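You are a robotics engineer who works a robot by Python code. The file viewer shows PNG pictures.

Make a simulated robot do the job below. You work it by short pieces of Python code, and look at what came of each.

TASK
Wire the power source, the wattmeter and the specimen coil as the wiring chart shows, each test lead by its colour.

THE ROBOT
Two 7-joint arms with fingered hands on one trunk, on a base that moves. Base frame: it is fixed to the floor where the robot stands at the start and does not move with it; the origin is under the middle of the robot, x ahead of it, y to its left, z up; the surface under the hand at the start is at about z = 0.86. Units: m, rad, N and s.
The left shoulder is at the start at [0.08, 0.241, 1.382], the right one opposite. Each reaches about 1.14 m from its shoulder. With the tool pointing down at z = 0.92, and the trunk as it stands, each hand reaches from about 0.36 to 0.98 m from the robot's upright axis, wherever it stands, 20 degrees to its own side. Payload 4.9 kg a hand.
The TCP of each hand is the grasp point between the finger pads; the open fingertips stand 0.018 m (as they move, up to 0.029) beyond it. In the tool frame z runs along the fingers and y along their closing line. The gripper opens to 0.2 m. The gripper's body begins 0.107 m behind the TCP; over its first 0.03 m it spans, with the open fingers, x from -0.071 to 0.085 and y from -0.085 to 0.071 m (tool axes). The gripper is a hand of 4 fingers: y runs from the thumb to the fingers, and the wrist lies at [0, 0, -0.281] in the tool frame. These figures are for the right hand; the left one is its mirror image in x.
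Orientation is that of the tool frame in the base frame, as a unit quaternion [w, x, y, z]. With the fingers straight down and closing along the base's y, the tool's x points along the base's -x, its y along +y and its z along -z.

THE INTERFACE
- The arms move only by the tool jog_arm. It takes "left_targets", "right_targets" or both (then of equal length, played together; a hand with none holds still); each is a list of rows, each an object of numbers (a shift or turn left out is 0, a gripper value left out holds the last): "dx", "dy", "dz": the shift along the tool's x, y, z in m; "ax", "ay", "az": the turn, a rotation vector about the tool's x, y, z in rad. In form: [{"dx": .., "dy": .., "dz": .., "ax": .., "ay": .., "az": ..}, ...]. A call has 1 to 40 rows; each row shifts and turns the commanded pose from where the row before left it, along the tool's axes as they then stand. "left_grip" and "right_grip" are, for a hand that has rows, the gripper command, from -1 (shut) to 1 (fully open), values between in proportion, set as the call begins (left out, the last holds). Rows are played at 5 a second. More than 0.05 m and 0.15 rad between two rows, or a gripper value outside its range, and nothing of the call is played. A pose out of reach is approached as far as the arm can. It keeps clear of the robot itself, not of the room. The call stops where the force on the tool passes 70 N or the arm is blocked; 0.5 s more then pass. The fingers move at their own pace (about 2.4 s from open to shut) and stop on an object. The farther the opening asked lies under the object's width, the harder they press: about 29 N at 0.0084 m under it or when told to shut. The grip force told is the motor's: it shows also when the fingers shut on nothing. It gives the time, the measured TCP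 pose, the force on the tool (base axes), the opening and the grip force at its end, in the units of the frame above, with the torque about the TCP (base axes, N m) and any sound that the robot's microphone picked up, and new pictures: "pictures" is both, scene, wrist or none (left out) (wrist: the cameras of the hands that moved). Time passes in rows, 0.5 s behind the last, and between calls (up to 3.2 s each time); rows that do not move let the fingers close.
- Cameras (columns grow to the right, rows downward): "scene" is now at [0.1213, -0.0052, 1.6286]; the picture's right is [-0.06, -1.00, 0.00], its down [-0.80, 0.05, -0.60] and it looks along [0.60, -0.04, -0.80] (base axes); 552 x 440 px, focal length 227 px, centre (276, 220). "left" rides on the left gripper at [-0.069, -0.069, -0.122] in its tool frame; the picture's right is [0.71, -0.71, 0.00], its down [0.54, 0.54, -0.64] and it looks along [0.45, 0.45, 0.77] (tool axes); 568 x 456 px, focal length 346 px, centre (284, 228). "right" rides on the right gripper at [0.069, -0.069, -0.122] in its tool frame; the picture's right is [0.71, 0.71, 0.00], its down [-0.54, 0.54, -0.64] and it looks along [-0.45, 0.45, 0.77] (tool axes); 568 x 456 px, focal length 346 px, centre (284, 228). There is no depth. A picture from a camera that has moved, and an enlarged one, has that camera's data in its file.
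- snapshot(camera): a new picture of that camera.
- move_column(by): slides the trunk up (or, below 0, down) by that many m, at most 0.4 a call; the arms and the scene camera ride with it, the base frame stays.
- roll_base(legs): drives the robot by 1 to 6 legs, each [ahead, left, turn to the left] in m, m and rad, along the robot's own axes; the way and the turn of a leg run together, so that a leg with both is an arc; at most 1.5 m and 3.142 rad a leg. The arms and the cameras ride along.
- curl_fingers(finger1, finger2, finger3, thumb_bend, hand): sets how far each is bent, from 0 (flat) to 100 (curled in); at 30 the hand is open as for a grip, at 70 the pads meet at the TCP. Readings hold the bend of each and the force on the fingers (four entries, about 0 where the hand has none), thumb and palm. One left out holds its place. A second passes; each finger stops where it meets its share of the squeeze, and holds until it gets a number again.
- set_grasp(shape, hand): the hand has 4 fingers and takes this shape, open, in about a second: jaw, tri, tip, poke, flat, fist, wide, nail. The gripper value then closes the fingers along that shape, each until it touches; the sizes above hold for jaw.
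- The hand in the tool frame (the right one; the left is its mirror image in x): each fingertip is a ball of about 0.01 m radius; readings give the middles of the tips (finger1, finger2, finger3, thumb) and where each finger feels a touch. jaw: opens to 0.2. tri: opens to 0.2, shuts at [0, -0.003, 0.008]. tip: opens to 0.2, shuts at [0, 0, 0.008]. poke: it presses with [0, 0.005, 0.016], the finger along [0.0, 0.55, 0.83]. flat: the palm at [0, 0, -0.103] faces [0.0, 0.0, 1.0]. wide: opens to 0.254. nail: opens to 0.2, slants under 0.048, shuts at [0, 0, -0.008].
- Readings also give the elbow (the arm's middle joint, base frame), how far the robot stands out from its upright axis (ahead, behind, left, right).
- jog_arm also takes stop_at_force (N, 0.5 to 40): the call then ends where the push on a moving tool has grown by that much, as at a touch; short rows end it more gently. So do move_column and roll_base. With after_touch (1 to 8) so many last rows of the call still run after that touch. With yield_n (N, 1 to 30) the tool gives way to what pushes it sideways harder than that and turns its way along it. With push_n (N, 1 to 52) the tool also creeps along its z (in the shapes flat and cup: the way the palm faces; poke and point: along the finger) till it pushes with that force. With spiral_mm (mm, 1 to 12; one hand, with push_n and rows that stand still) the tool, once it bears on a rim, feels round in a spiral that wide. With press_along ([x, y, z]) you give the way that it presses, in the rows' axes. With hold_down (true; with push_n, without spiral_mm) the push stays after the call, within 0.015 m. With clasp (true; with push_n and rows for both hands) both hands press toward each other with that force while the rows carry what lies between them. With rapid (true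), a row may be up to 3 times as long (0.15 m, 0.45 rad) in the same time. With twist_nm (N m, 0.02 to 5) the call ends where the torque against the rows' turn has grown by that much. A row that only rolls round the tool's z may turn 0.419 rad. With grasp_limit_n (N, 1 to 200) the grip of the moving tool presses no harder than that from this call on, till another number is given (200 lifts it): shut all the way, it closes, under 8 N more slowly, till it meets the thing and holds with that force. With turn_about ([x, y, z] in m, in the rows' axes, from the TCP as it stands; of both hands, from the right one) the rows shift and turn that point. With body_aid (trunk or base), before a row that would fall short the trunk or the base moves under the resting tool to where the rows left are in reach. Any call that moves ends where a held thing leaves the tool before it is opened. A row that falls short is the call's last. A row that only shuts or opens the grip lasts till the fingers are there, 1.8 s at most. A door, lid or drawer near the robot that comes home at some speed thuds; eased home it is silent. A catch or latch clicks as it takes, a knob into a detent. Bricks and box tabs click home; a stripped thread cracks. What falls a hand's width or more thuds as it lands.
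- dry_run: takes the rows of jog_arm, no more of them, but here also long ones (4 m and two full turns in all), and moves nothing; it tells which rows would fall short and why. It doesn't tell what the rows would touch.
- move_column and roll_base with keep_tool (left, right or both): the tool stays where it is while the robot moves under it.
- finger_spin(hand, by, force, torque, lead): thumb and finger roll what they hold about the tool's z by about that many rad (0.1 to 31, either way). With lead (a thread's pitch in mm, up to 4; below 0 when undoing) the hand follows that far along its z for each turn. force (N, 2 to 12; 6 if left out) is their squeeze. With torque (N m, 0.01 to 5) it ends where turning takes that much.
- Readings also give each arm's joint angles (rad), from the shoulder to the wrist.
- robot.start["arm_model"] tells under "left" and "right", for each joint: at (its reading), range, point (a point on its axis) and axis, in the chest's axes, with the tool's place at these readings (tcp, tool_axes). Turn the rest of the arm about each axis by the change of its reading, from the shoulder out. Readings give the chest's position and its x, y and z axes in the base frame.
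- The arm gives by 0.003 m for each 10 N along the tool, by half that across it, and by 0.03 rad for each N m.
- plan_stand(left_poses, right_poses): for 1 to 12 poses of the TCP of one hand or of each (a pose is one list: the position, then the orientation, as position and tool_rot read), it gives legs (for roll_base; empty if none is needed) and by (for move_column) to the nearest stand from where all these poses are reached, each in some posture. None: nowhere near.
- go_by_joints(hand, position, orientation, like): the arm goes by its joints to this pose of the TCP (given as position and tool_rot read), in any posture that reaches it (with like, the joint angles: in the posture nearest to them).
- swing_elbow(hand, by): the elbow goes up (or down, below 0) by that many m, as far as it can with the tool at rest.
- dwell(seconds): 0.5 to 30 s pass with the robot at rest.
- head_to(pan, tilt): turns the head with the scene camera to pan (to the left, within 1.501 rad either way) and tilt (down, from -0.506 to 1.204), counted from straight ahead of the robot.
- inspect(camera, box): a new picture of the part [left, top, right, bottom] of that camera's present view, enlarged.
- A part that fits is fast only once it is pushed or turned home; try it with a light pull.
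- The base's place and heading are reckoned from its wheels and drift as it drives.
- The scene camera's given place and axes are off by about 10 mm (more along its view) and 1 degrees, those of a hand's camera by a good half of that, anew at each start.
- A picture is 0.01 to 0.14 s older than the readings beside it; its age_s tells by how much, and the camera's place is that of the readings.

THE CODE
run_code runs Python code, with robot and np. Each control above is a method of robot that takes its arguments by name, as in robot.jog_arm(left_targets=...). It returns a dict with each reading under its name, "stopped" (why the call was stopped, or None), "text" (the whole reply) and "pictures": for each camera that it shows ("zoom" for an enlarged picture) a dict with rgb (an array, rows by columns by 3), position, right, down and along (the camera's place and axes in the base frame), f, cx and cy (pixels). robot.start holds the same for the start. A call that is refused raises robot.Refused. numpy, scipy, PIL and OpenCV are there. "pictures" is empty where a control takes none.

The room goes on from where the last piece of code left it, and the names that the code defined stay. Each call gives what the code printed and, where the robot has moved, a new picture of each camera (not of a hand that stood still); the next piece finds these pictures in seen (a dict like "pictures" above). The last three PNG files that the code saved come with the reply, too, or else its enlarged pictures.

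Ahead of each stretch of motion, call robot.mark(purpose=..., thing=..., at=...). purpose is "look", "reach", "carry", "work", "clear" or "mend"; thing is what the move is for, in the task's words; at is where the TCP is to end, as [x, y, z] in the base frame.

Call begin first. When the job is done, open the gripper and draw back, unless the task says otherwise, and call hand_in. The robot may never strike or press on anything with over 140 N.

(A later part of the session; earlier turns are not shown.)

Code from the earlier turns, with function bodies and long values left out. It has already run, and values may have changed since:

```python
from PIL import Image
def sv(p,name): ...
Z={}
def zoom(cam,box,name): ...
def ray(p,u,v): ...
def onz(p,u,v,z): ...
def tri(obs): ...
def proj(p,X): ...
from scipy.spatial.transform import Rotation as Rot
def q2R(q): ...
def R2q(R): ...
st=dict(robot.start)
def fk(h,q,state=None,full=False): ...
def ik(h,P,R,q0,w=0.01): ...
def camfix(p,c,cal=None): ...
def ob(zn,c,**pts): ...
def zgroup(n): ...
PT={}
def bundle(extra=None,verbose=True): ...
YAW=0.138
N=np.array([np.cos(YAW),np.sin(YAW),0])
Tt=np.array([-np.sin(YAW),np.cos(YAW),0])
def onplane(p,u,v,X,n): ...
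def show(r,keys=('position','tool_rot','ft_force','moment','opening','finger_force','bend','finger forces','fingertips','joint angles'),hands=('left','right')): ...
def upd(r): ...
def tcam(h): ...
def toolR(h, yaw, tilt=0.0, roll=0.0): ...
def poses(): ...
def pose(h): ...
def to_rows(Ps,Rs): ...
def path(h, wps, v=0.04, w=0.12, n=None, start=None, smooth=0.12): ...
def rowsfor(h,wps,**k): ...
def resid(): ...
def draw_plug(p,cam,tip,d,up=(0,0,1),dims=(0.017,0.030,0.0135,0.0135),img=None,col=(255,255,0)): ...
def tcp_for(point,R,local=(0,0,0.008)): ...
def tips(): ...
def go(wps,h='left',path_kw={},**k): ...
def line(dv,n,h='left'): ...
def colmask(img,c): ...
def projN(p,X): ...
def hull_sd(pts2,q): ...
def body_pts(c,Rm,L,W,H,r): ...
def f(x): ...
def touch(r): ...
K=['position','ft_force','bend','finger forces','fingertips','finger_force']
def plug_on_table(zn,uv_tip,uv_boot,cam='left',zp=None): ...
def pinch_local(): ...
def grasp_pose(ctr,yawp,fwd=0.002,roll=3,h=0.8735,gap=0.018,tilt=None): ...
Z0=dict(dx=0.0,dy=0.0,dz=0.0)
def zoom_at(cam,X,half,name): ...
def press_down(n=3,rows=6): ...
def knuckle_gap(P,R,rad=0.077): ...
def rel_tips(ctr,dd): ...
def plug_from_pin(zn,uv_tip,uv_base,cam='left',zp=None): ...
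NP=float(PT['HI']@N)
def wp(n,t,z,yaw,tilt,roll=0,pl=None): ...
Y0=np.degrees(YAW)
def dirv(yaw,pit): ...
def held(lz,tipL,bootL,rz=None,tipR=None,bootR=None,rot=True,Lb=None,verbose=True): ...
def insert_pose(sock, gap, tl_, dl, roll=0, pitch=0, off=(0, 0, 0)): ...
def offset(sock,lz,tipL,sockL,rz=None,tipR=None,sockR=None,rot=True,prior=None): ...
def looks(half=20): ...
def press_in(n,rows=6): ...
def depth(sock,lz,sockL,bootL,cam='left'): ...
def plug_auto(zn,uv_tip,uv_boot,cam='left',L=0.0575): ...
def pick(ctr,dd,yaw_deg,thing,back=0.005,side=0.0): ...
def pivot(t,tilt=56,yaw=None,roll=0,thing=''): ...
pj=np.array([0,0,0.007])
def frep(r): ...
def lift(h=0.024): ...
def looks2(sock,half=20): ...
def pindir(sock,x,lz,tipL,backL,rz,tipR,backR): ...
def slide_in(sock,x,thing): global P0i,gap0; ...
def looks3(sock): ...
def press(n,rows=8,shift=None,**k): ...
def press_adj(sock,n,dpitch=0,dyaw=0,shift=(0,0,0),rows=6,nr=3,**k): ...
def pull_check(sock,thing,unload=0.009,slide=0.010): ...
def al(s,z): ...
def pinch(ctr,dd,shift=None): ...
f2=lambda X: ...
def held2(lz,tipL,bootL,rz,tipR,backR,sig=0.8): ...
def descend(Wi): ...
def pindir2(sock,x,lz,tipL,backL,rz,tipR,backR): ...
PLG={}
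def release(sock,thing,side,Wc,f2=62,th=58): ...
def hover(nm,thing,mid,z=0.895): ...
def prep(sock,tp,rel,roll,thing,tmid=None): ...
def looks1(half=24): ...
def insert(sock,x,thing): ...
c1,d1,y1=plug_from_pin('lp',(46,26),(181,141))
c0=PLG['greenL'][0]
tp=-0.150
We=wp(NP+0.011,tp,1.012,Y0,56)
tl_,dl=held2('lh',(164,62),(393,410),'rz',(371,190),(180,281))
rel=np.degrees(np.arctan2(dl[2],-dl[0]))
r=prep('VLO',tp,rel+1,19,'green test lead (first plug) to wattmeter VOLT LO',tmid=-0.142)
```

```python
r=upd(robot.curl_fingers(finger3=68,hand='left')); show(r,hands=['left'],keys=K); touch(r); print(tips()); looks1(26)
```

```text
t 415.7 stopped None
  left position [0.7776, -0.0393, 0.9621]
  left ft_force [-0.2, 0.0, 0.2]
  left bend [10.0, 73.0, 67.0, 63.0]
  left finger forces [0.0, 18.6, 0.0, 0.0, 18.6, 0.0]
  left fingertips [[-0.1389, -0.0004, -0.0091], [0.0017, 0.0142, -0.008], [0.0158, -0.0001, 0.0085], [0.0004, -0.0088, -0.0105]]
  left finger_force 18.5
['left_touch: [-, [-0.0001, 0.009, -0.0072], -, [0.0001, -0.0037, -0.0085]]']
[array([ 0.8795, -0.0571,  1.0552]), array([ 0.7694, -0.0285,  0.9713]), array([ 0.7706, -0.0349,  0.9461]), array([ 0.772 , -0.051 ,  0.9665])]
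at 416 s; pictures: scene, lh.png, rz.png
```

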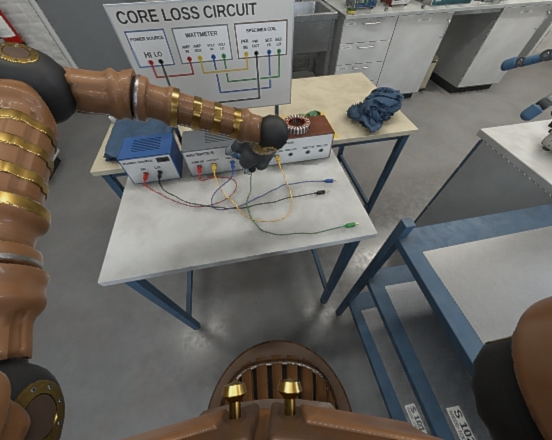

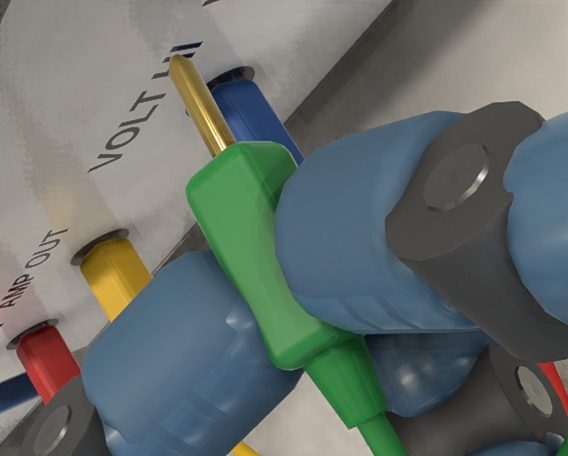

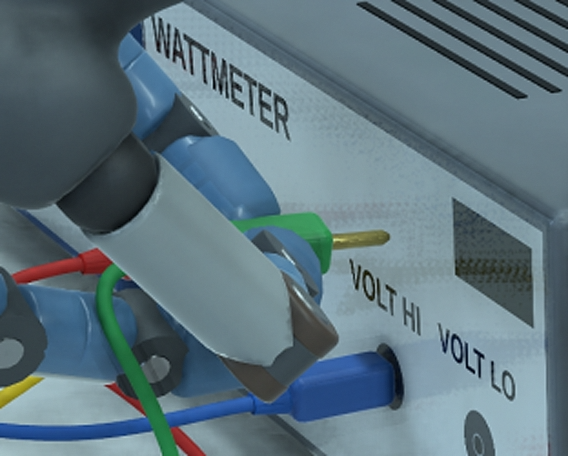

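```python
tl_,dl=held2('lh',(176,55),(367,421),'rz',(389,237),(333,242))
Wi=insert_pose('VLO',0.007,tl_,dl,18,pitch=0.5,off=(0,0,0.001))
print(np.degrees(Rot.from_matrix(Wi[1]@pose('left')[1].T).as_rotvec()),knuckle_gap(*Wi),[np.round(Wi[0]+Wi[1]@np.array(t),4) for t in st['left_fingertips']])
robot.mark(purpose='carry',thing='green test lead (first plug) to wattmeter VOLT LO',at=list(map(float,Wi[0])))
r=go([(Wi[0]-0.006*N+[0,0,0.014],Wi[1]),Wi],path_kw=dict(v=0.005),stop_at_force=4)
show(r,hands=['left'],keys=K); touch(r); looks2('VLO',24)
```

```text
tip [ 0.8083 -0.0372  0.9643] yaw 3.4 pitch -2.7 | pinch behind tip 0.0379 off [ 0.0002 -0.0003  0.0028] | rel 42.3 res [-0.   0.  -0.1  0.  -0.5  1.  -0. ]
[-0.2265 -3.2542  4.5   ] 0.05199362648635432 [array([ 0.8892, -0.0485,  0.9997]), array([ 0.7822, -0.0288,  0.9095]), array([ 0.7853, -0.0352,  0.8845]), array([ 0.7868, -0.051 ,  0.905 ])]
rows 15 stopped None err [-0.0003 -0.0009 -0.0004] [0.005 0.006 0.003] F [-1.0, 0.2, 0.2]
t 419.3 stopped None
  left position [0.7914, -0.0398, 0.9005]
  left ft_force [-1.0, 0.2, 0.2]
  left bend [10.0, 73.0, 68.0, 63.0]
  left finger forces [0.1, 18.5, 0.0, 0.0, 18.5, 0.1]
  left fingertips [[-0.1389, -0.0004, -0.0091], [0.0017, 0.0142, -0.008], [0.0158, -0.0001, 0.0085], [0.0004, -0.0088, -0.0105]]
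  left finger_force 18.0
['left_touch: [-, [-0.0006, 0.0093, -0.0073], -, [0.0004, -0.0043, -0.0089]]']
at 419 s; pictures: scene, left, rz.png, lt.png
```

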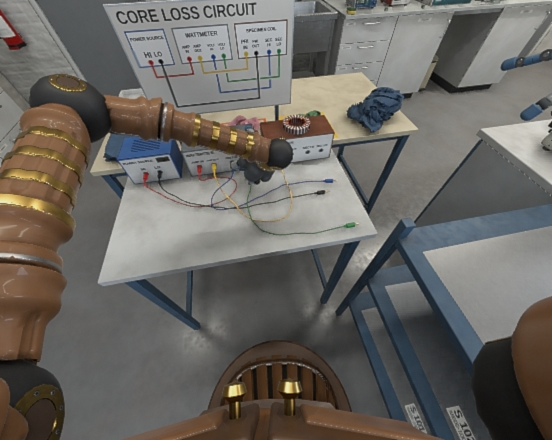

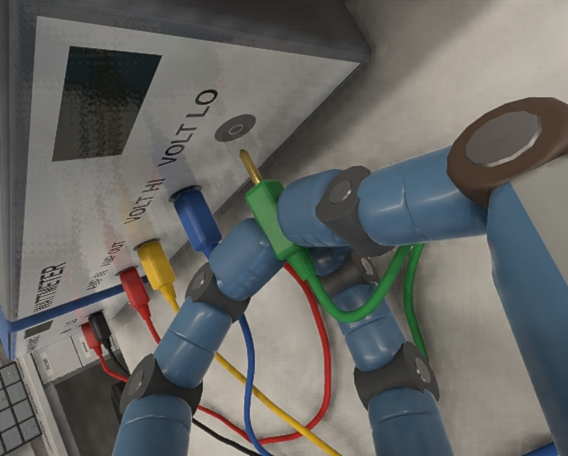

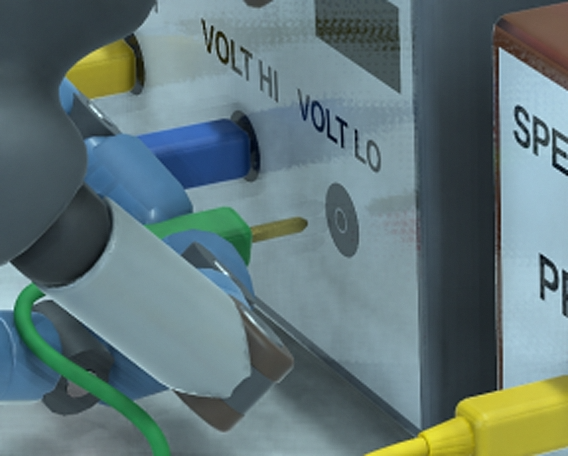

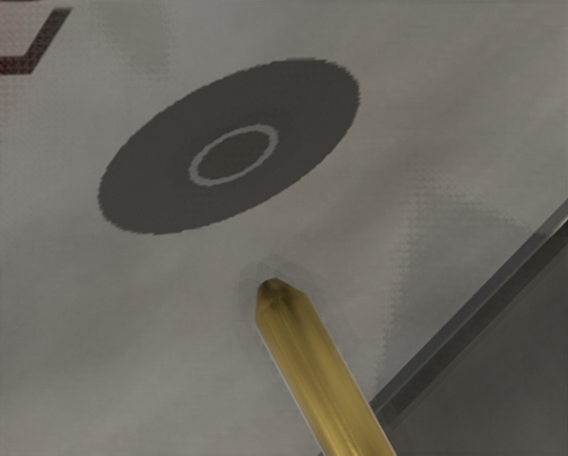

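```python
x=offset('VLO','lt',(269,283),(234,155),'rz',(307,223),(341,221))
q=pindir2('VLO',x,'lt',(269,283),(360,455),'rz',(307,223),(251,234.5))
if abs(np.degrees(q[0]-YAW))<2.5 and abs(np.degrees(q[1]))<2.5 and np.linalg.norm(x-(x@N)*N)<0.005:
    r=insert('VLO',x,'green test lead plug into wattmeter VOLT LO')
```

```text
socket seen at [ 0.0004 -0.0032  0.0039] px err [-24.3 -26.4]
tip - socket: n -0.0082  t 0.0022  z 0.0004 res [-0.1 -0.3  0.6 -0.1]
pin yaw err 0.7 pitch 0.2
gap0 0.0082
F n -4.0 t 1.6 z 0.1 adv 0.0192 fingers [0.1, 20.5, 0.1, 0.0, 18.9, 0.0] stopped stopped in row 9 (left hand): the force on the tool changed by as much as was asked; the commanded pose now lies on the row's line, as far along as the tool got
['left_touch: [-, [0.0012, 0.0088, -0.0087], -, [-0.0008, -0.0041, -0.0104]]']
F n -15.9 t -0.5 z -0.2 adv 0.0286 fingers [0.0, 22.5, 0.0, 0.0, 21.7, 0.1] stopped None
  mean n -14.2 t 0.7 z 0.4 moment [0.0, -0.06, -0.09]
['left_touch: [-, [0.0025, 0.0093, -0.0076], -, [0.001, -0.0041, -0.0084]]']
beyond first touch 0.0204
at 425 s; pictures: scene, left, rz.png, lh.png
```

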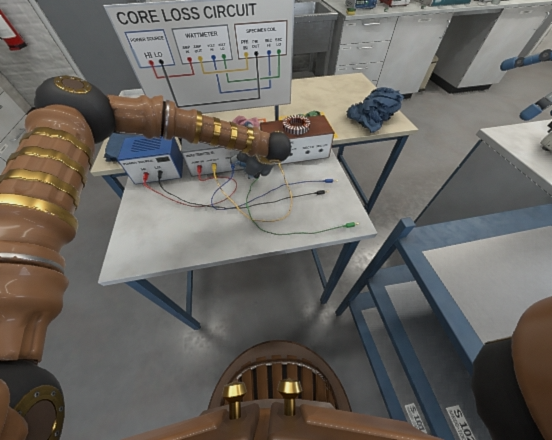

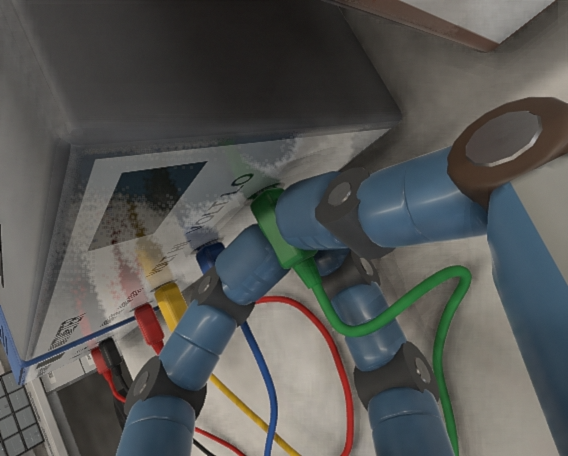

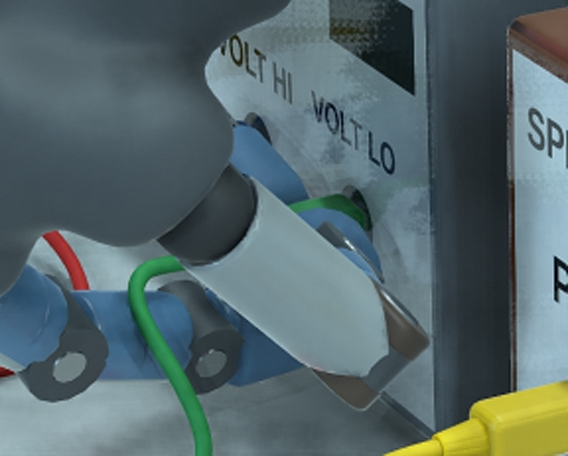

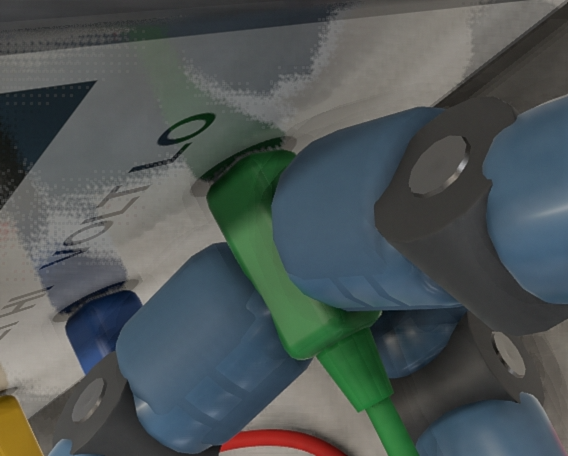

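```python
r=pull_check('VLO','green test lead in VOLT LO',unload=0.008,slide=0.009)
zoom('left',[180,130,380,306],'lh')
p=zoom('scene',[270,165,370,245],'scR')
```

```text
F n -1.0 t -1.8 z 0.3 adv 0.0262 fingers [0.1, 18.6, 0.1, 0.0, 20.2, 0.1] stopped None
F n 2.0 t -0.3 z 0.2 adv 0.0251 fingers [0.0, 11.1, 0.0, 0.0, 11.4, 0.0] stopped stopped in row 6 (left hand): the force on the tool changed by as much as was asked; the commanded pose now lies on the row's line, as far along as the tool got
[array([ 0.0828, -0.0245,  0.9998]), array([-0.0209,  0.0116,  0.9102]), array([-0.0183,  0.0032,  0.886 ]), array([-0.0182, -0.0131,  0.9052])]
at 427 s; pictures: scene, left, lh.png, scR.png
```

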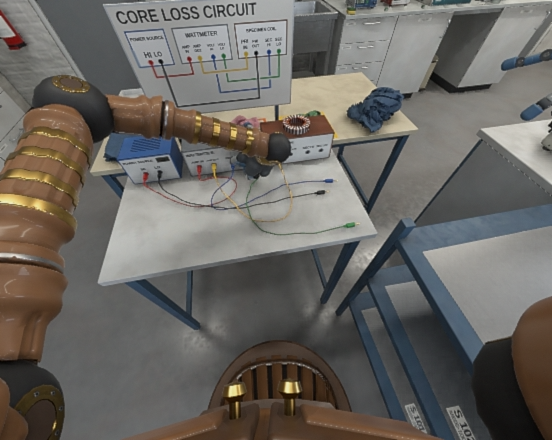

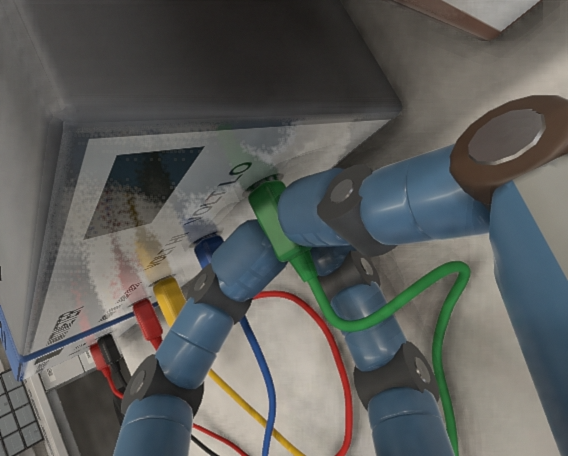

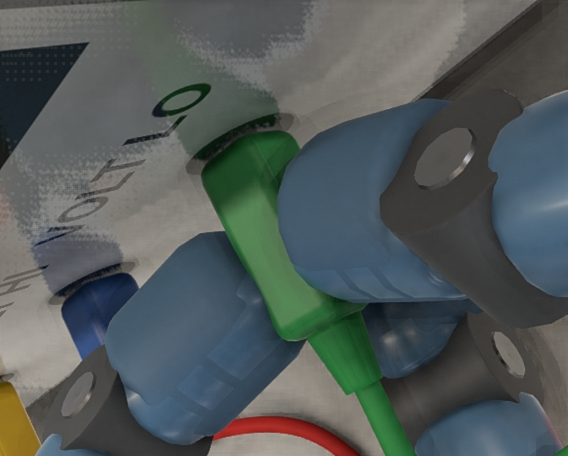

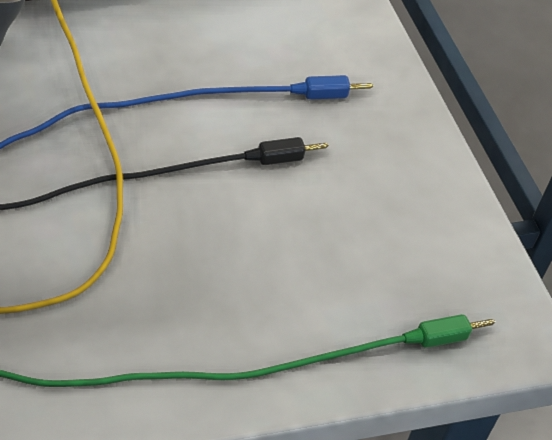

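```python
for nm,a_,b_ in [('blueR',(374,85),(291,89)),('blackR',(329,145),(245,156)),('greenR',(496,322),(405,338))]:
    print(nm,end=' '); PLG[nm]=plug_on_table('scR',a_,b_,'scene')
r=release('VLO','green test lead in VOLT LO',0.3,wp(0.675,-0.21,0.998,-16,28,5,pl=pj))
r=hover('blackR','black test lead (second plug)',[wp(0.635,-0.345,0.975,-58,8)])
```

```text
blueR plug [ 0.7343 -0.3455  0.8667] yaw -90.0 len 0.0574 n,t 0.6798 -0.4432
blackR plug [ 0.677  -0.3043  0.8667] yaw -83.8 len 0.0571 n,t 0.6287 -0.3945
greenR plug [ 0.5275 -0.3754  0.8667] yaw -81.9 len 0.0567 n,t 0.4708 -0.4444
F n -1.5 t 0.2 z 0.1 adv 0.0250 fingers [0.1, 0.1, 0.0, 0.1, 0.0, 0.1] stopped None
[12.0, 70.0, 68.0, 60.0]
rows 13 stopped None err [ 0.0004  0.0005 -0.0002] [-0.001 -0.002  0.   ] F [-0.7, -0.3, 0.5]
F n -0.7 t -0.2 z 0.5 adv -0.1061 fingers [0.0, 0.0, 0.1, 0.1, 0.1, 0.0] stopped None
[14.0, 66.0, 68.0, 57.0]
rows 13 stopped None err [-0.0007 -0.0016  0.0008] [-0.002  0.004 -0.006] F [0.7, 0.8, 0.1]
t 434.6 stopped None
  left position [0.6758, -0.3009, 0.8883]
  left bend [0.0, 71.0, 0.0, 60.0]
  left opening 0.024
  left joint angles [-0.005, 1.602, -1.765, 1.319, -1.491, 1.386, -1.724]
at 435 s; pictures: scene, left, lp.png
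```

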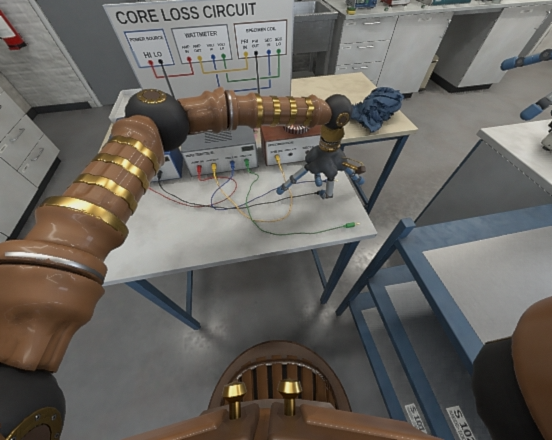

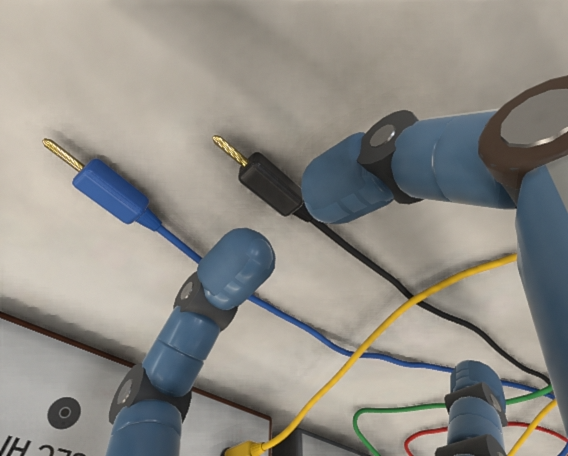

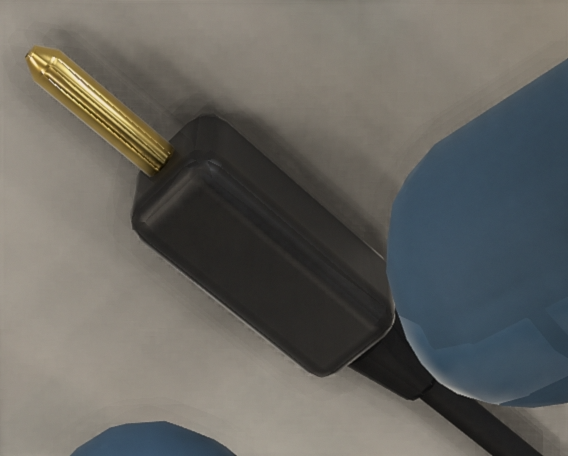

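```python
c1,d1,y1=plug_on_table('lp',(30,51),(424,389)); c2,d2,y2=plug_auto('lp',(30,51),(424,389)); c0=PLG['blackR'][0]; print(c2-c0)
if np.linalg.norm((c2-c0)[:2])<0.005:
    cc=c2.copy(); cc[:2]=(c2[:2]*2+c1[:2]+c0[:2])/4; dd=d2
    r=pick(cc,dd,np.degrees(y2),'black test lead (second plug)')
    zoom('left',[190,130,370,290],'lh')
```

```text
plug [ 0.6804 -0.3025  0.8667] yaw -85.5 len 0.0589 n,t 0.6324 -0.3932
plug [ 0.6791 -0.3039  0.8698] yaw -85.5 len 0.0575 n,t 0.6308 -0.3944
[0.002  0.0004 0.0031]
rows 6 stopped None err [-0.0002  0.0018 -0.0002] [ 0.002 -0.004  0.004] F [0.4, 0.2, 0.1]
[array([-0.0066,  0.0214,  0.876 ]), array([-0.007 , -0.0221,  0.8748])]
press [0.5, 0.3, -0.2] [0.6786, -0.2987, 0.8622] [0.0, 0.0, 0.0, 0.0, 0.1, 0.0]
t 439.9 stopped None
  left position [0.6784, -0.2969, 0.8646]
  left ft_force [-0.7, 0.1, 4.3]
  left bend [11.0, 73.0, 14.0, 63.0]
  left finger forces [1.9, 4.8, 1.7, 0.1, 4.8, 0.1]
  left fingertips [[-0.1351, -0.0004, -0.0039], [0.0006, 0.0139, -0.008], [0.1338, -0.0004, -0.0042], [-0.0003, -0.0148, -0.0073]]
  left finger_force 5.1
  left opening 0.0096
['left_touch: [[-0.1342, -0.0007, 0.005], [0.0003, 0.007, -0.0079], [0.134, -0.0008, 0.0053], [-0.0003, -0.006, -0.0079]]']
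[array([-0.0074,  0.0139,  0.8726]), array([-0.0064, -0.0148,  0.8719])]
at 440 s; pictures: scene, left, lh.png
```

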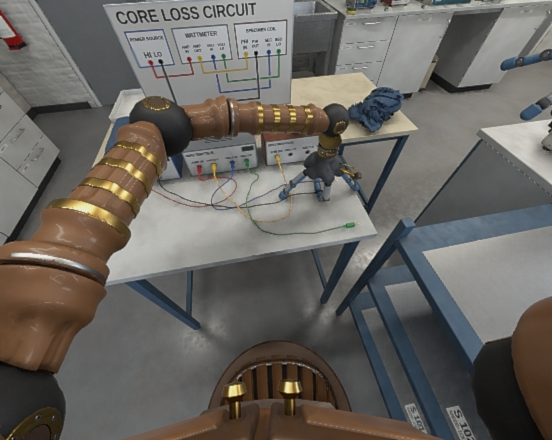

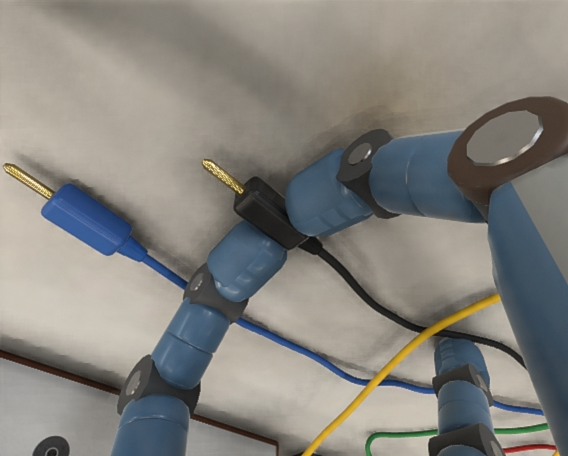

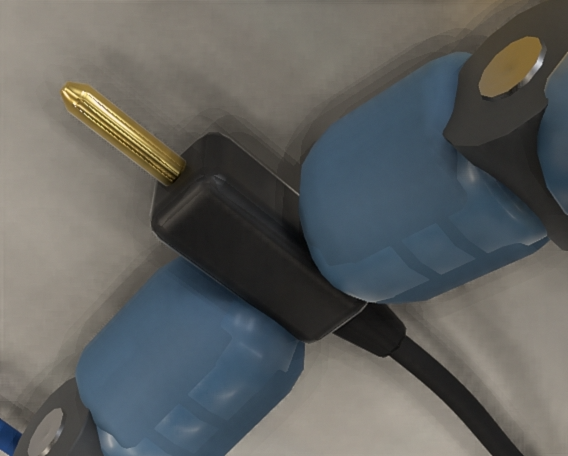

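```python
tp=-0.238
We=wp(NP+0.011,tp,1.012,Y0,56)
robot.mark(purpose='carry',thing='black test lead (second plug) to coil PRI OUT',at=list(map(float,We[0])))
r=lift()
if r['left_opening']>0.004 and r['left_finger forces'][1]>1.5:
    r=go([wp(0.64,-0.325,0.972,-54,18),wp(0.73,-0.245,1.024,-6,45),We],path_kw=dict(v=0.02))
    show(r,hands=['left'],keys=['position','ft_force','finger forces','opening'])
p=zoom('scene',[130,130,370,260],'sc')
p=zoom_at('right',0.76*N-0.22*Tt+[0,0,0.93],70,'rz'); Image.fromarray(p['rgb']).rotate(180).save('rz.png')
```

```text
lift [0.1, 4.7, 0.0, 0.0, 4.8, 0.0] 0.0096 0.02872263915450668
rows 21 stopped None err [-0.0015  0.0008 -0.0004] [-0.001  0.001  0.004] F [-0.2, -0.1, 0.3]
t 445.9 stopped None
  left position [0.8579, -0.1201, 1.0074]
  left ft_force [-0.2, -0.1, 0.3]
  left finger forces [0.0, 4.7, 0.1, 0.1, 4.8, 0.1]
  left opening 0.0095
at 446 s; pictures: scene, left, sc.png, rz.png
```

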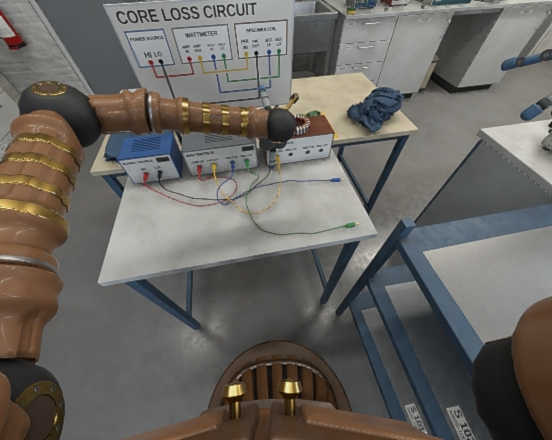

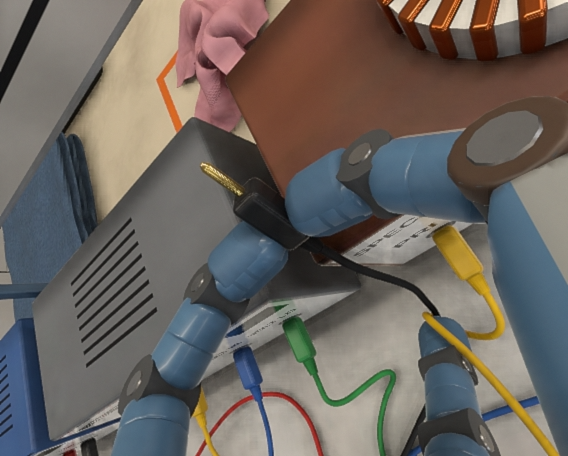

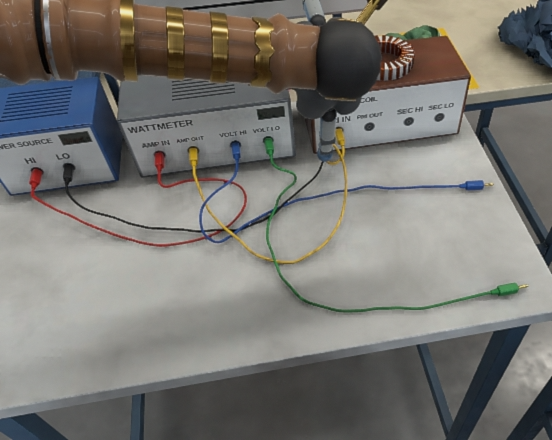

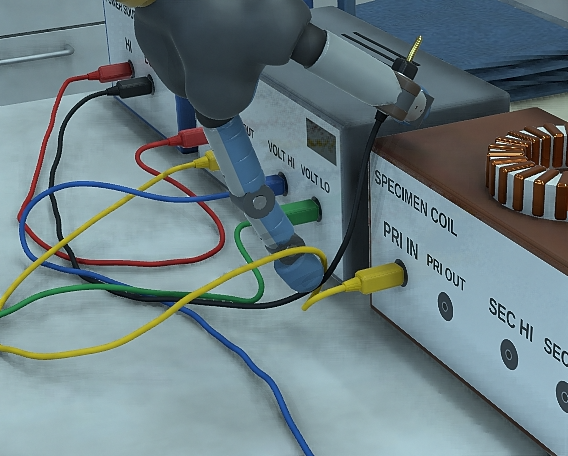

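```python
r=pivot(tp,56,thing='black test lead (second plug)')
looks1(30)
```

```text
rows 11 stopped stopped in row 10 (left hand): the force on the tool changed by as much as was asked; the commanded pose now lies on the row's line, as far along as the tool got err [-0.0043 -0.0005  0.0072] [-0.003  0.01  -0.006] F [-1.1, 0.2, 2.0]
t 448.4 stopped stopped in row 10 (left hand): the force on the tool changed by as much as was asked; the commanded pose now lies on the row's line, as far along as the tool got
  left position [0.8759, -0.1185, 0.987]
  left ft_force [-1.1, 0.2, 2.0]
  left bend [14.0, 74.0, 24.0, 63.0]
  left finger forces [0.0, 4.0, 0.0, 0.1, 4.1, 0.1]
  left fingertips [[-0.1319, -0.0001, -0.0017], [0.0005, 0.013, -0.0097], [0.1189, 0.0006, 0.0045], [0.0001, -0.0134, -0.009]]
  left finger_force 4.9
  left opening 0.0088
['left_touch: [-, [-0.0026, 0.0078, -0.0064], -, [-0.0021, -0.0058, -0.0062]]']
[array([ 0.9487, -0.1087,  1.0966]), array([ 0.866 , -0.1067,  0.9921]), array([ 0.8127, -0.1265,  0.8865]), array([ 0.8703, -0.1328,  0.992 ])]
at 448 s; pictures: scene, left, lh.png, rz.png
```

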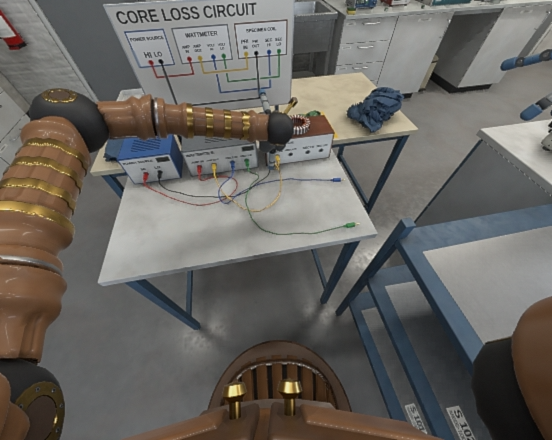

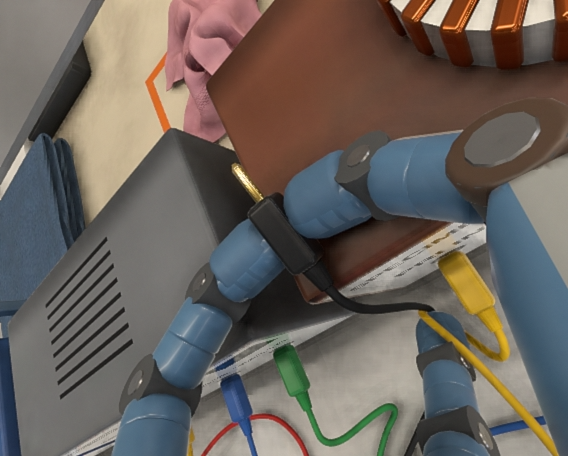

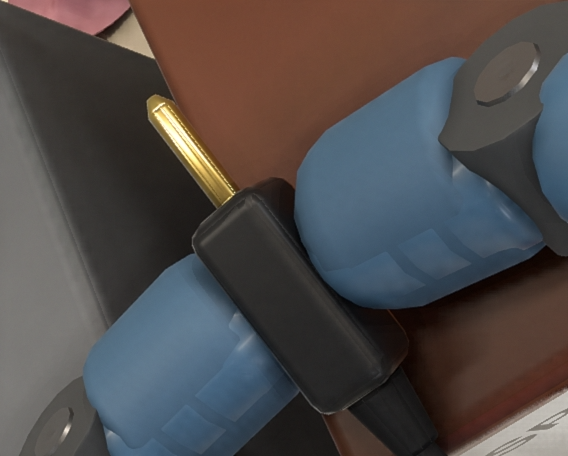

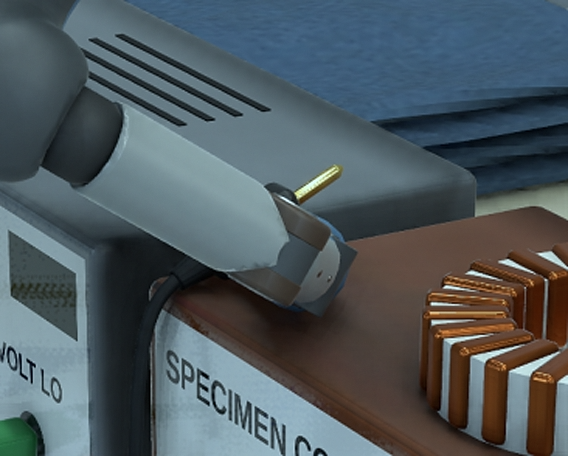

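```python
zoom('left',[200,140,400,320],'lh')
tmp=Z['rz']
p=zoom_at('right',0.78*N-0.238*Tt+[0,0,0.90],45,'rz2'); Image.fromarray(p['rgb']).rotate(180).save('rz2.png')
p=zoom('left',[380,260,560,420],'lh2')
```

```text
at 448 s; pictures: lh.png, rz2.png, lh2.png
```

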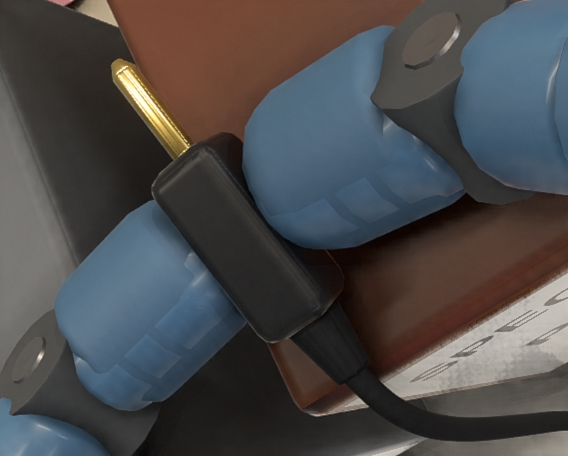

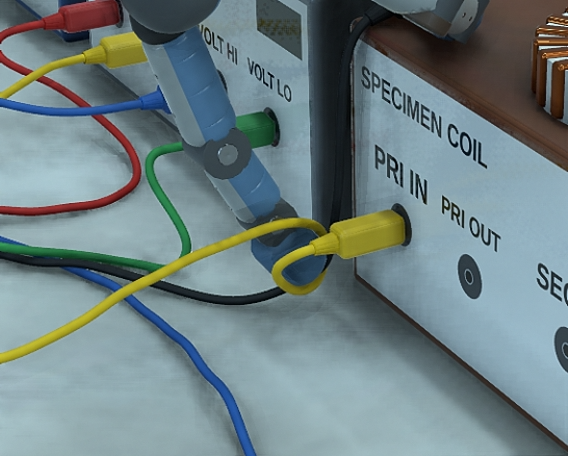

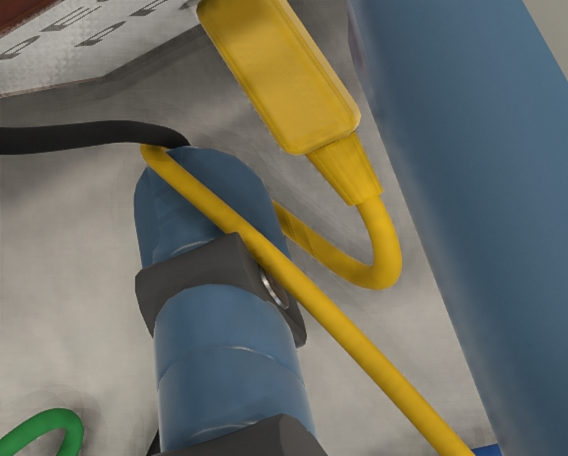

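```python
tl_,dl=held2('lh',(118,61),(354,374),'rz',(340,167),(176,280))
P,R=pose('left'); tip=P+R@tl_; d=R@dl
for s in (0,0.0175,0.0475,0.0573): X=tip-s*d; print(s,round(X@N-NP,4),round(X@Tt,4),round(X[2],4))
print([np.round([t@N-NP,t@Tt,t[2]],4) for t in tips()])
```

```text
tip [ 0.8957 -0.1175  1.0073] yaw 6.0 pitch 26.3 | pinch behind tip 0.0315 off [ 0.0005  0.0008 -0.0013] | rel 29.1 res [ 0.1  0.2 -0.3 -0.2 -0.5  0.5 -0. ]
0 0.0536 -0.2396 1.0073
0.0175 0.0379 -0.2391 0.9995
0.0475 0.011 -0.2382 0.9862
0.0573 0.0023 -0.2379 0.9819
[array([ 0.1073, -0.2382,  1.0966]), array([ 0.0257, -0.2248,  0.9921]), array([-0.0299, -0.2371,  0.8865]), array([ 0.0263, -0.2512,  0.992 ])]
at 448 s; pictures: none, as the robot has not moved
```

```python
r=upd(robot.jog_arm(left_targets=line(np.array([0,0,-0.0075])-0.0015*N,5),stop_at_force=6))
show(r,hands=['left'],keys=K+['opening']); touch(r); print([np.round([t@N-NP,t@Tt,t[2]],4) for t in tips()])
zoom('left',[200,140,400,320],'lh')
p=zoom_at('right',(tips()[1]+tips()[3])/2+0.01*N,30,'rz'); Image.fromarray(p['rgb']).rotate(180).save('rz.png')
```

```text
t 449.9 stopped stopped in row 5 (left hand): the force on the tool changed by as much as was asked; the commanded pose now lies on the row's line, as far along as the tool got
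  left position [0.8755, -0.1189, 0.9858]
  left ft_force [-0.7, -1.2, 3.3]
  left bend [14.0, 74.0, 24.0, 63.0]
  left finger forces [0.0, 4.1, 0.1, 0.1, 4.2, 0.0]
  left fingertips [[-0.1319, -0.0001, -0.0017], [0.0005, 0.013, -0.0097], [0.1184, 0.0004, 0.0055], [0.0001, -0.0134, -0.009]]
  left finger_force 5.3
  left opening 0.0088
['left_touch: [-, [-0.0023, 0.0072, -0.0062], -, [-0.0012, -0.0054, -0.0068]]']
[array([ 0.1064, -0.2384,  1.0957]), array([ 0.0252, -0.2251,  0.9908]), array([-0.0288, -0.2378,  0.8849]), array([ 0.0258, -0.2515,  0.9908])]
at 450 s; pictures: scene, lh.png, rz.png
```

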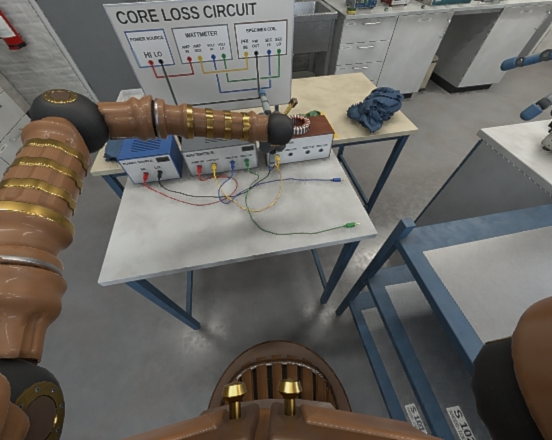

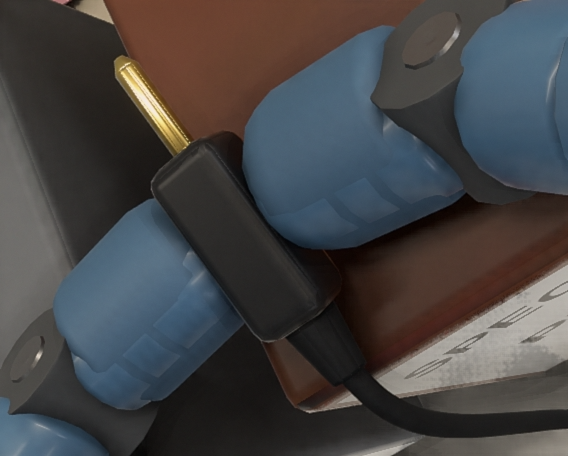

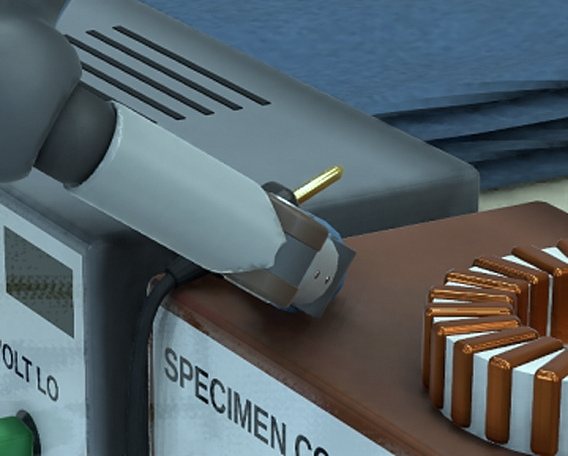

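```python
p=zoom_at('right',0.882*N-0.357*Tt+[0,0,0.985],42,'tor'); Image.fromarray(p['rgb']).rotate(180).save('tor.png')
b=camfix(Z['tor'],'right'); im=np.array(Image.open('tor.png').convert('RGB')).copy()
import cv2
def drawring(im,cam,c,r,z,rot,col):
    for a in np.linspace(0,2*np.pi,60):
        q=proj(cam,(c[0]+r*np.cos(a))*N+(c[1]+r*np.sin(a))*Tt+[0,0,z])
        if rot: q=np.array([567,455])-q
        cv2.circle(im,(int(q[0]),int(q[1])),1,col,-1)
drawring(im,b,(0.882,-0.357),0.04,1.002,True,(0,255,0)); drawring(im,b,(0.882,-0.357),0.04,0.977,True,(255,255,0))
for s in ('PIN','POUT','SHI','SLO'):
    q=np.array([567,455])-proj(b,PT[s]); cv2.circle(im,(int(q[0]),int(q[1])),2,(255,0,255),-1)
for t in np.linspace(-0.225,-0.49,30):
    q=np.array([567,455])-proj(b,NP*N+t*Tt+[0,0,0.977]); cv2.circle(im,(int(q[0]),int(q[1])),1,(255,0,255),-1)
Image.fromarray(im).save('tor.png')
p=zoom('left',[330,0,568,190],'torL'); a=camfix(Z['torL'],'left'); im=np.array(p['rgb']).astype(np.uint8).copy()
drawring(im,a,(0.882,-0.357),0.04,1.002,False,(0,255,0)); drawring(im,a,(0.882,-0.357),0.04,0.977,False,(255,255,0)); Image.fromarray(im).save('torL.png')
p=zoom_at('right',(tips()[0]+pose('left')[0])/2-0.02*N+[0,0,0.02],75,'ff'); Image.fromarray(p['rgb']).rotate(180).save('ff.png')
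```

```text
at 450 s; pictures: tor.png, torL.png, ff.png
```

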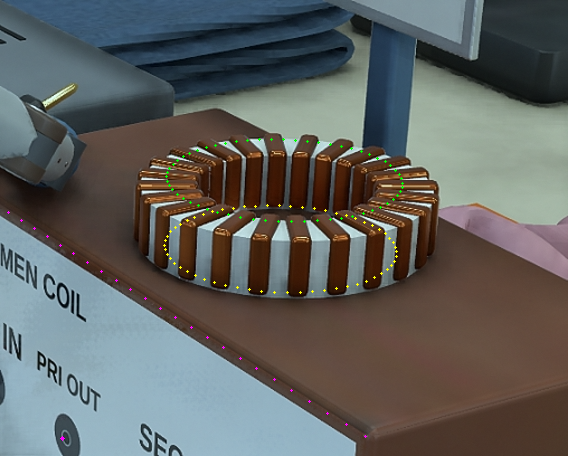

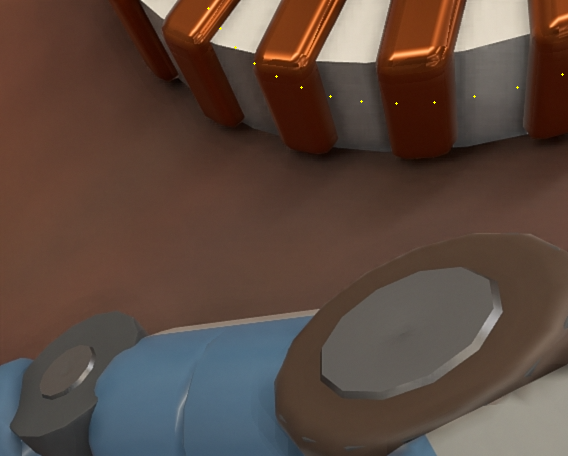

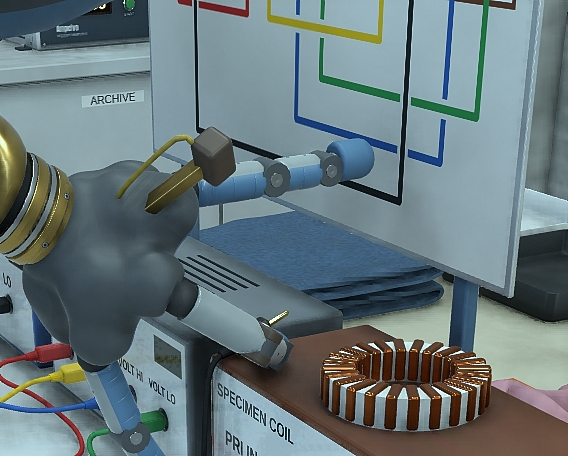

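```python
b=camfix(Z['ff'],'right'); P,R=pose('left')
def tl(u,v,y): X=onplane(b,567-u,455-v,P+R@np.array([0,y,0]),R[:,1]); return np.round(R.T@(X-P),4)
print('front tip ball',tl(357,159,0),'reading',st['left_fingertips'][0])
print('front DIP',tl(332,171,-0.010),'PIP',tl(277,180,-0.011),'base',tl(203,190,0))
print('DIP bottom/top',tl(330,186,0),tl(328,152,0),'PIP bottom/top',tl(275,197,0),tl(273,160,0))
print('rear PIP',tl(135,440,-0.011))
print('pin tip',tl(288,313,0),tl_)
```

```text
front tip ball [-0.1325 -0.     -0.0035] reading [-0.1319, -0.0001, -0.0017]
front DIP [-0.1157 -0.01   -0.0231] PIP [-0.0919 -0.011  -0.057 ] base [-0.0633 -0.     -0.0942]
DIP bottom/top [-0.1088 -0.     -0.012 ] [-0.1254 -0.     -0.0261] PIP bottom/top [-0.0838  0.     -0.0453] [-0.102   0.     -0.0597]
rear PIP [ 0.0948 -0.011  -0.0586]
pin tip [-0.0253  0.      0.0076] [-0.0279 -0.0017  0.0047]
at 450 s; pictures: none, as the robot has not moved
```

```python
Wq=wp(NP-0.040,-0.268,0.972,Y0,15)
robot.mark(purpose='mend',thing='black test lead (second plug): turn it further in the pinch',at=list(map(float,Wq[0])))
r=go([wp(NP+0.012,-0.240,1.004,Y0,51),wp(NP-0.042,-0.256,1.000,Y0,30),Wq],path_kw=dict(v=0.012,w=0.09),grasp_limit_n=7)
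show(r,hands=['left'],keys=K+['opening']); touch(r); print([np.round([t@N-NP,t@Tt,t[2]],4) for t in tips()])
zoom('left',[200,140,400,320],'lh')
p=zoom_at('right',(tips()[1]+tips()[3])/2+0.01*N,30,'rz'); Image.fromarray(p['rgb']).rotate(180).save('rz.png')
p=zoom('scene',[130,130,370,260],'sc')
```

```text
rows 12 stopped None err [-0.0003  0.0002 -0.0023] [-0.    -0.006  0.003] F [0.3, 0.5, 0.0]
t 452.6 stopped None
  left position [0.8085, -0.158, 0.9625]
  left ft_force [0.3, 0.5, 0.0]
  left bend [18.0, 74.0, 25.0, 63.0]
  left finger forces [0.1, 5.8, 0.1, 0.0, 5.9, 0.0]
  left fingertips [[-0.1243, -0.0003, 0.0036], [0.0005, 0.013, -0.0083], [0.1171, 0.0002, 0.0057], [0.0001, -0.0134, -0.009]]
  left finger_force 7.0
  left opening 0.0078
['left_touch: [-, [-0.0016, 0.0057, -0.0052], -, [-0.0019, -0.0072, -0.0049]]']
[array([ 0.0825, -0.2676,  0.9919]), array([-0.041 , -0.2547,  0.9704]), array([-0.1498, -0.2679,  0.9261]), array([-0.0408, -0.2811,  0.9712])]
at 453 s; pictures: scene, left, lh.png, rz.png, sc.png
```

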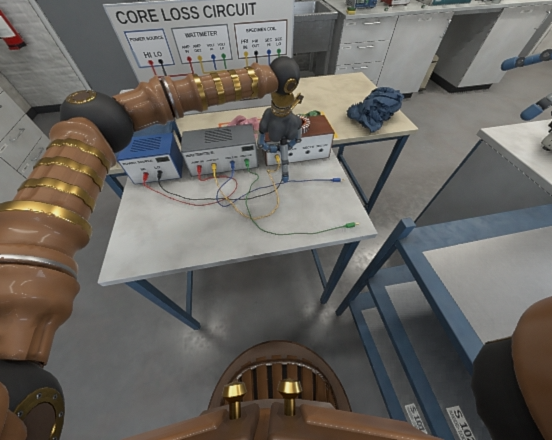

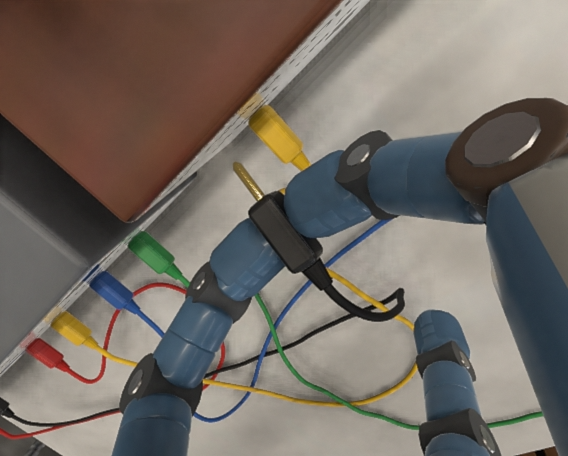

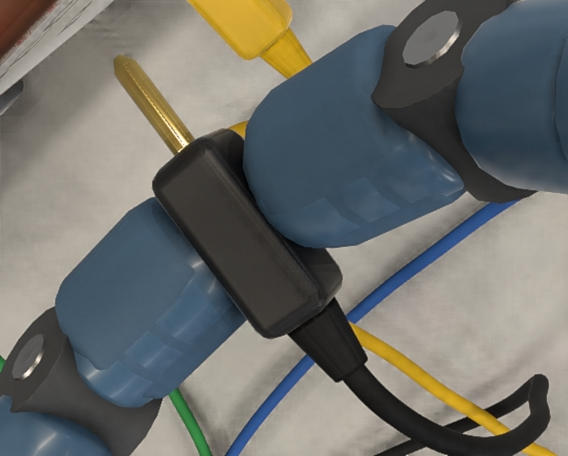

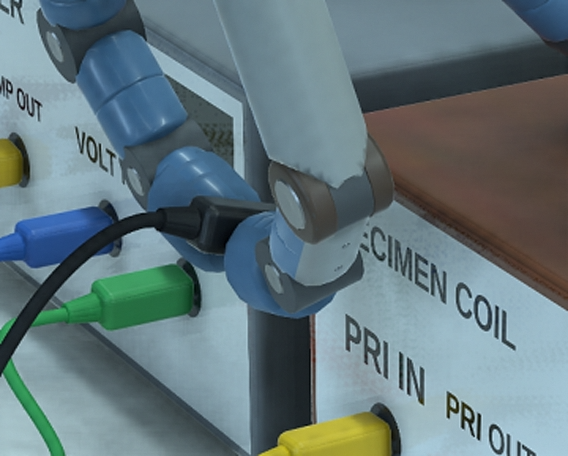

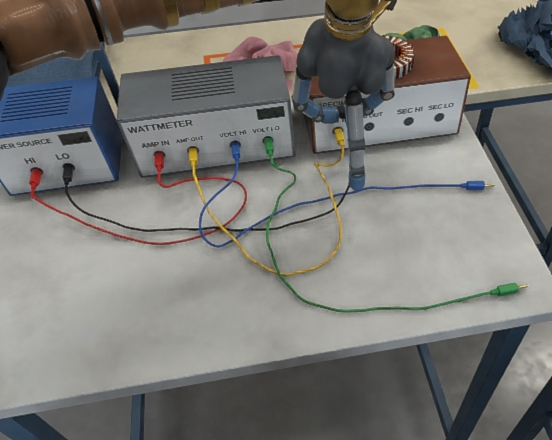

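```python
P0i=pose('left')[0].copy()
r=upd(robot.jog_arm(left_targets=line(0.009*N,3)+line(0.009*N,9),stop_at_force=1.8)); frep(r)
if r['stopped']:
    P,R=pose('left'); d=R.T@N
    rr=[Z0]+line(np.array([0,0,0.006])+0.002*N,6)
    r=upd(robot.jog_arm(left_targets=rr,push_n=2.8,press_along=[float(v) for v in d])); frep(r); print(pose('left')[0]-P)
print([np.round([t@N-NP,t@Tt,t[2]],4) for t in tips()])
zoom('left',[200,140,400,320],'lh')
p=zoom_at('right',(tips()[1]+tips()[3])/2+0.01*N,30,'rz'); Image.fromarray(p['rgb']).rotate(180).save('rz.png')
```

```text
F n -0.8 t -1.0 z 0.3 adv 0.0110 fingers [0.0, 5.8, 0.0, 0.1, 5.9, 0.0] stopped stopped in row 7 (left hand): the force on the tool changed by as much as was asked; the commanded pose now lies on the row's line, as far along as the tool got
F n -1.9 t 1.2 z -1.0 adv 0.0123 fingers [0.0, 6.0, 0.0, 0.0, 5.6, 0.0] stopped None
[0.0012 0.0008 0.0055]
[array([ 0.0948, -0.2677,  0.9984]), array([-0.0276, -0.2547,  0.977 ]), array([-0.1358, -0.2677,  0.932 ]), array([-0.0279, -0.281 ,  0.9764])]
at 456 s; pictures: scene, left, lh.png, rz.png
```

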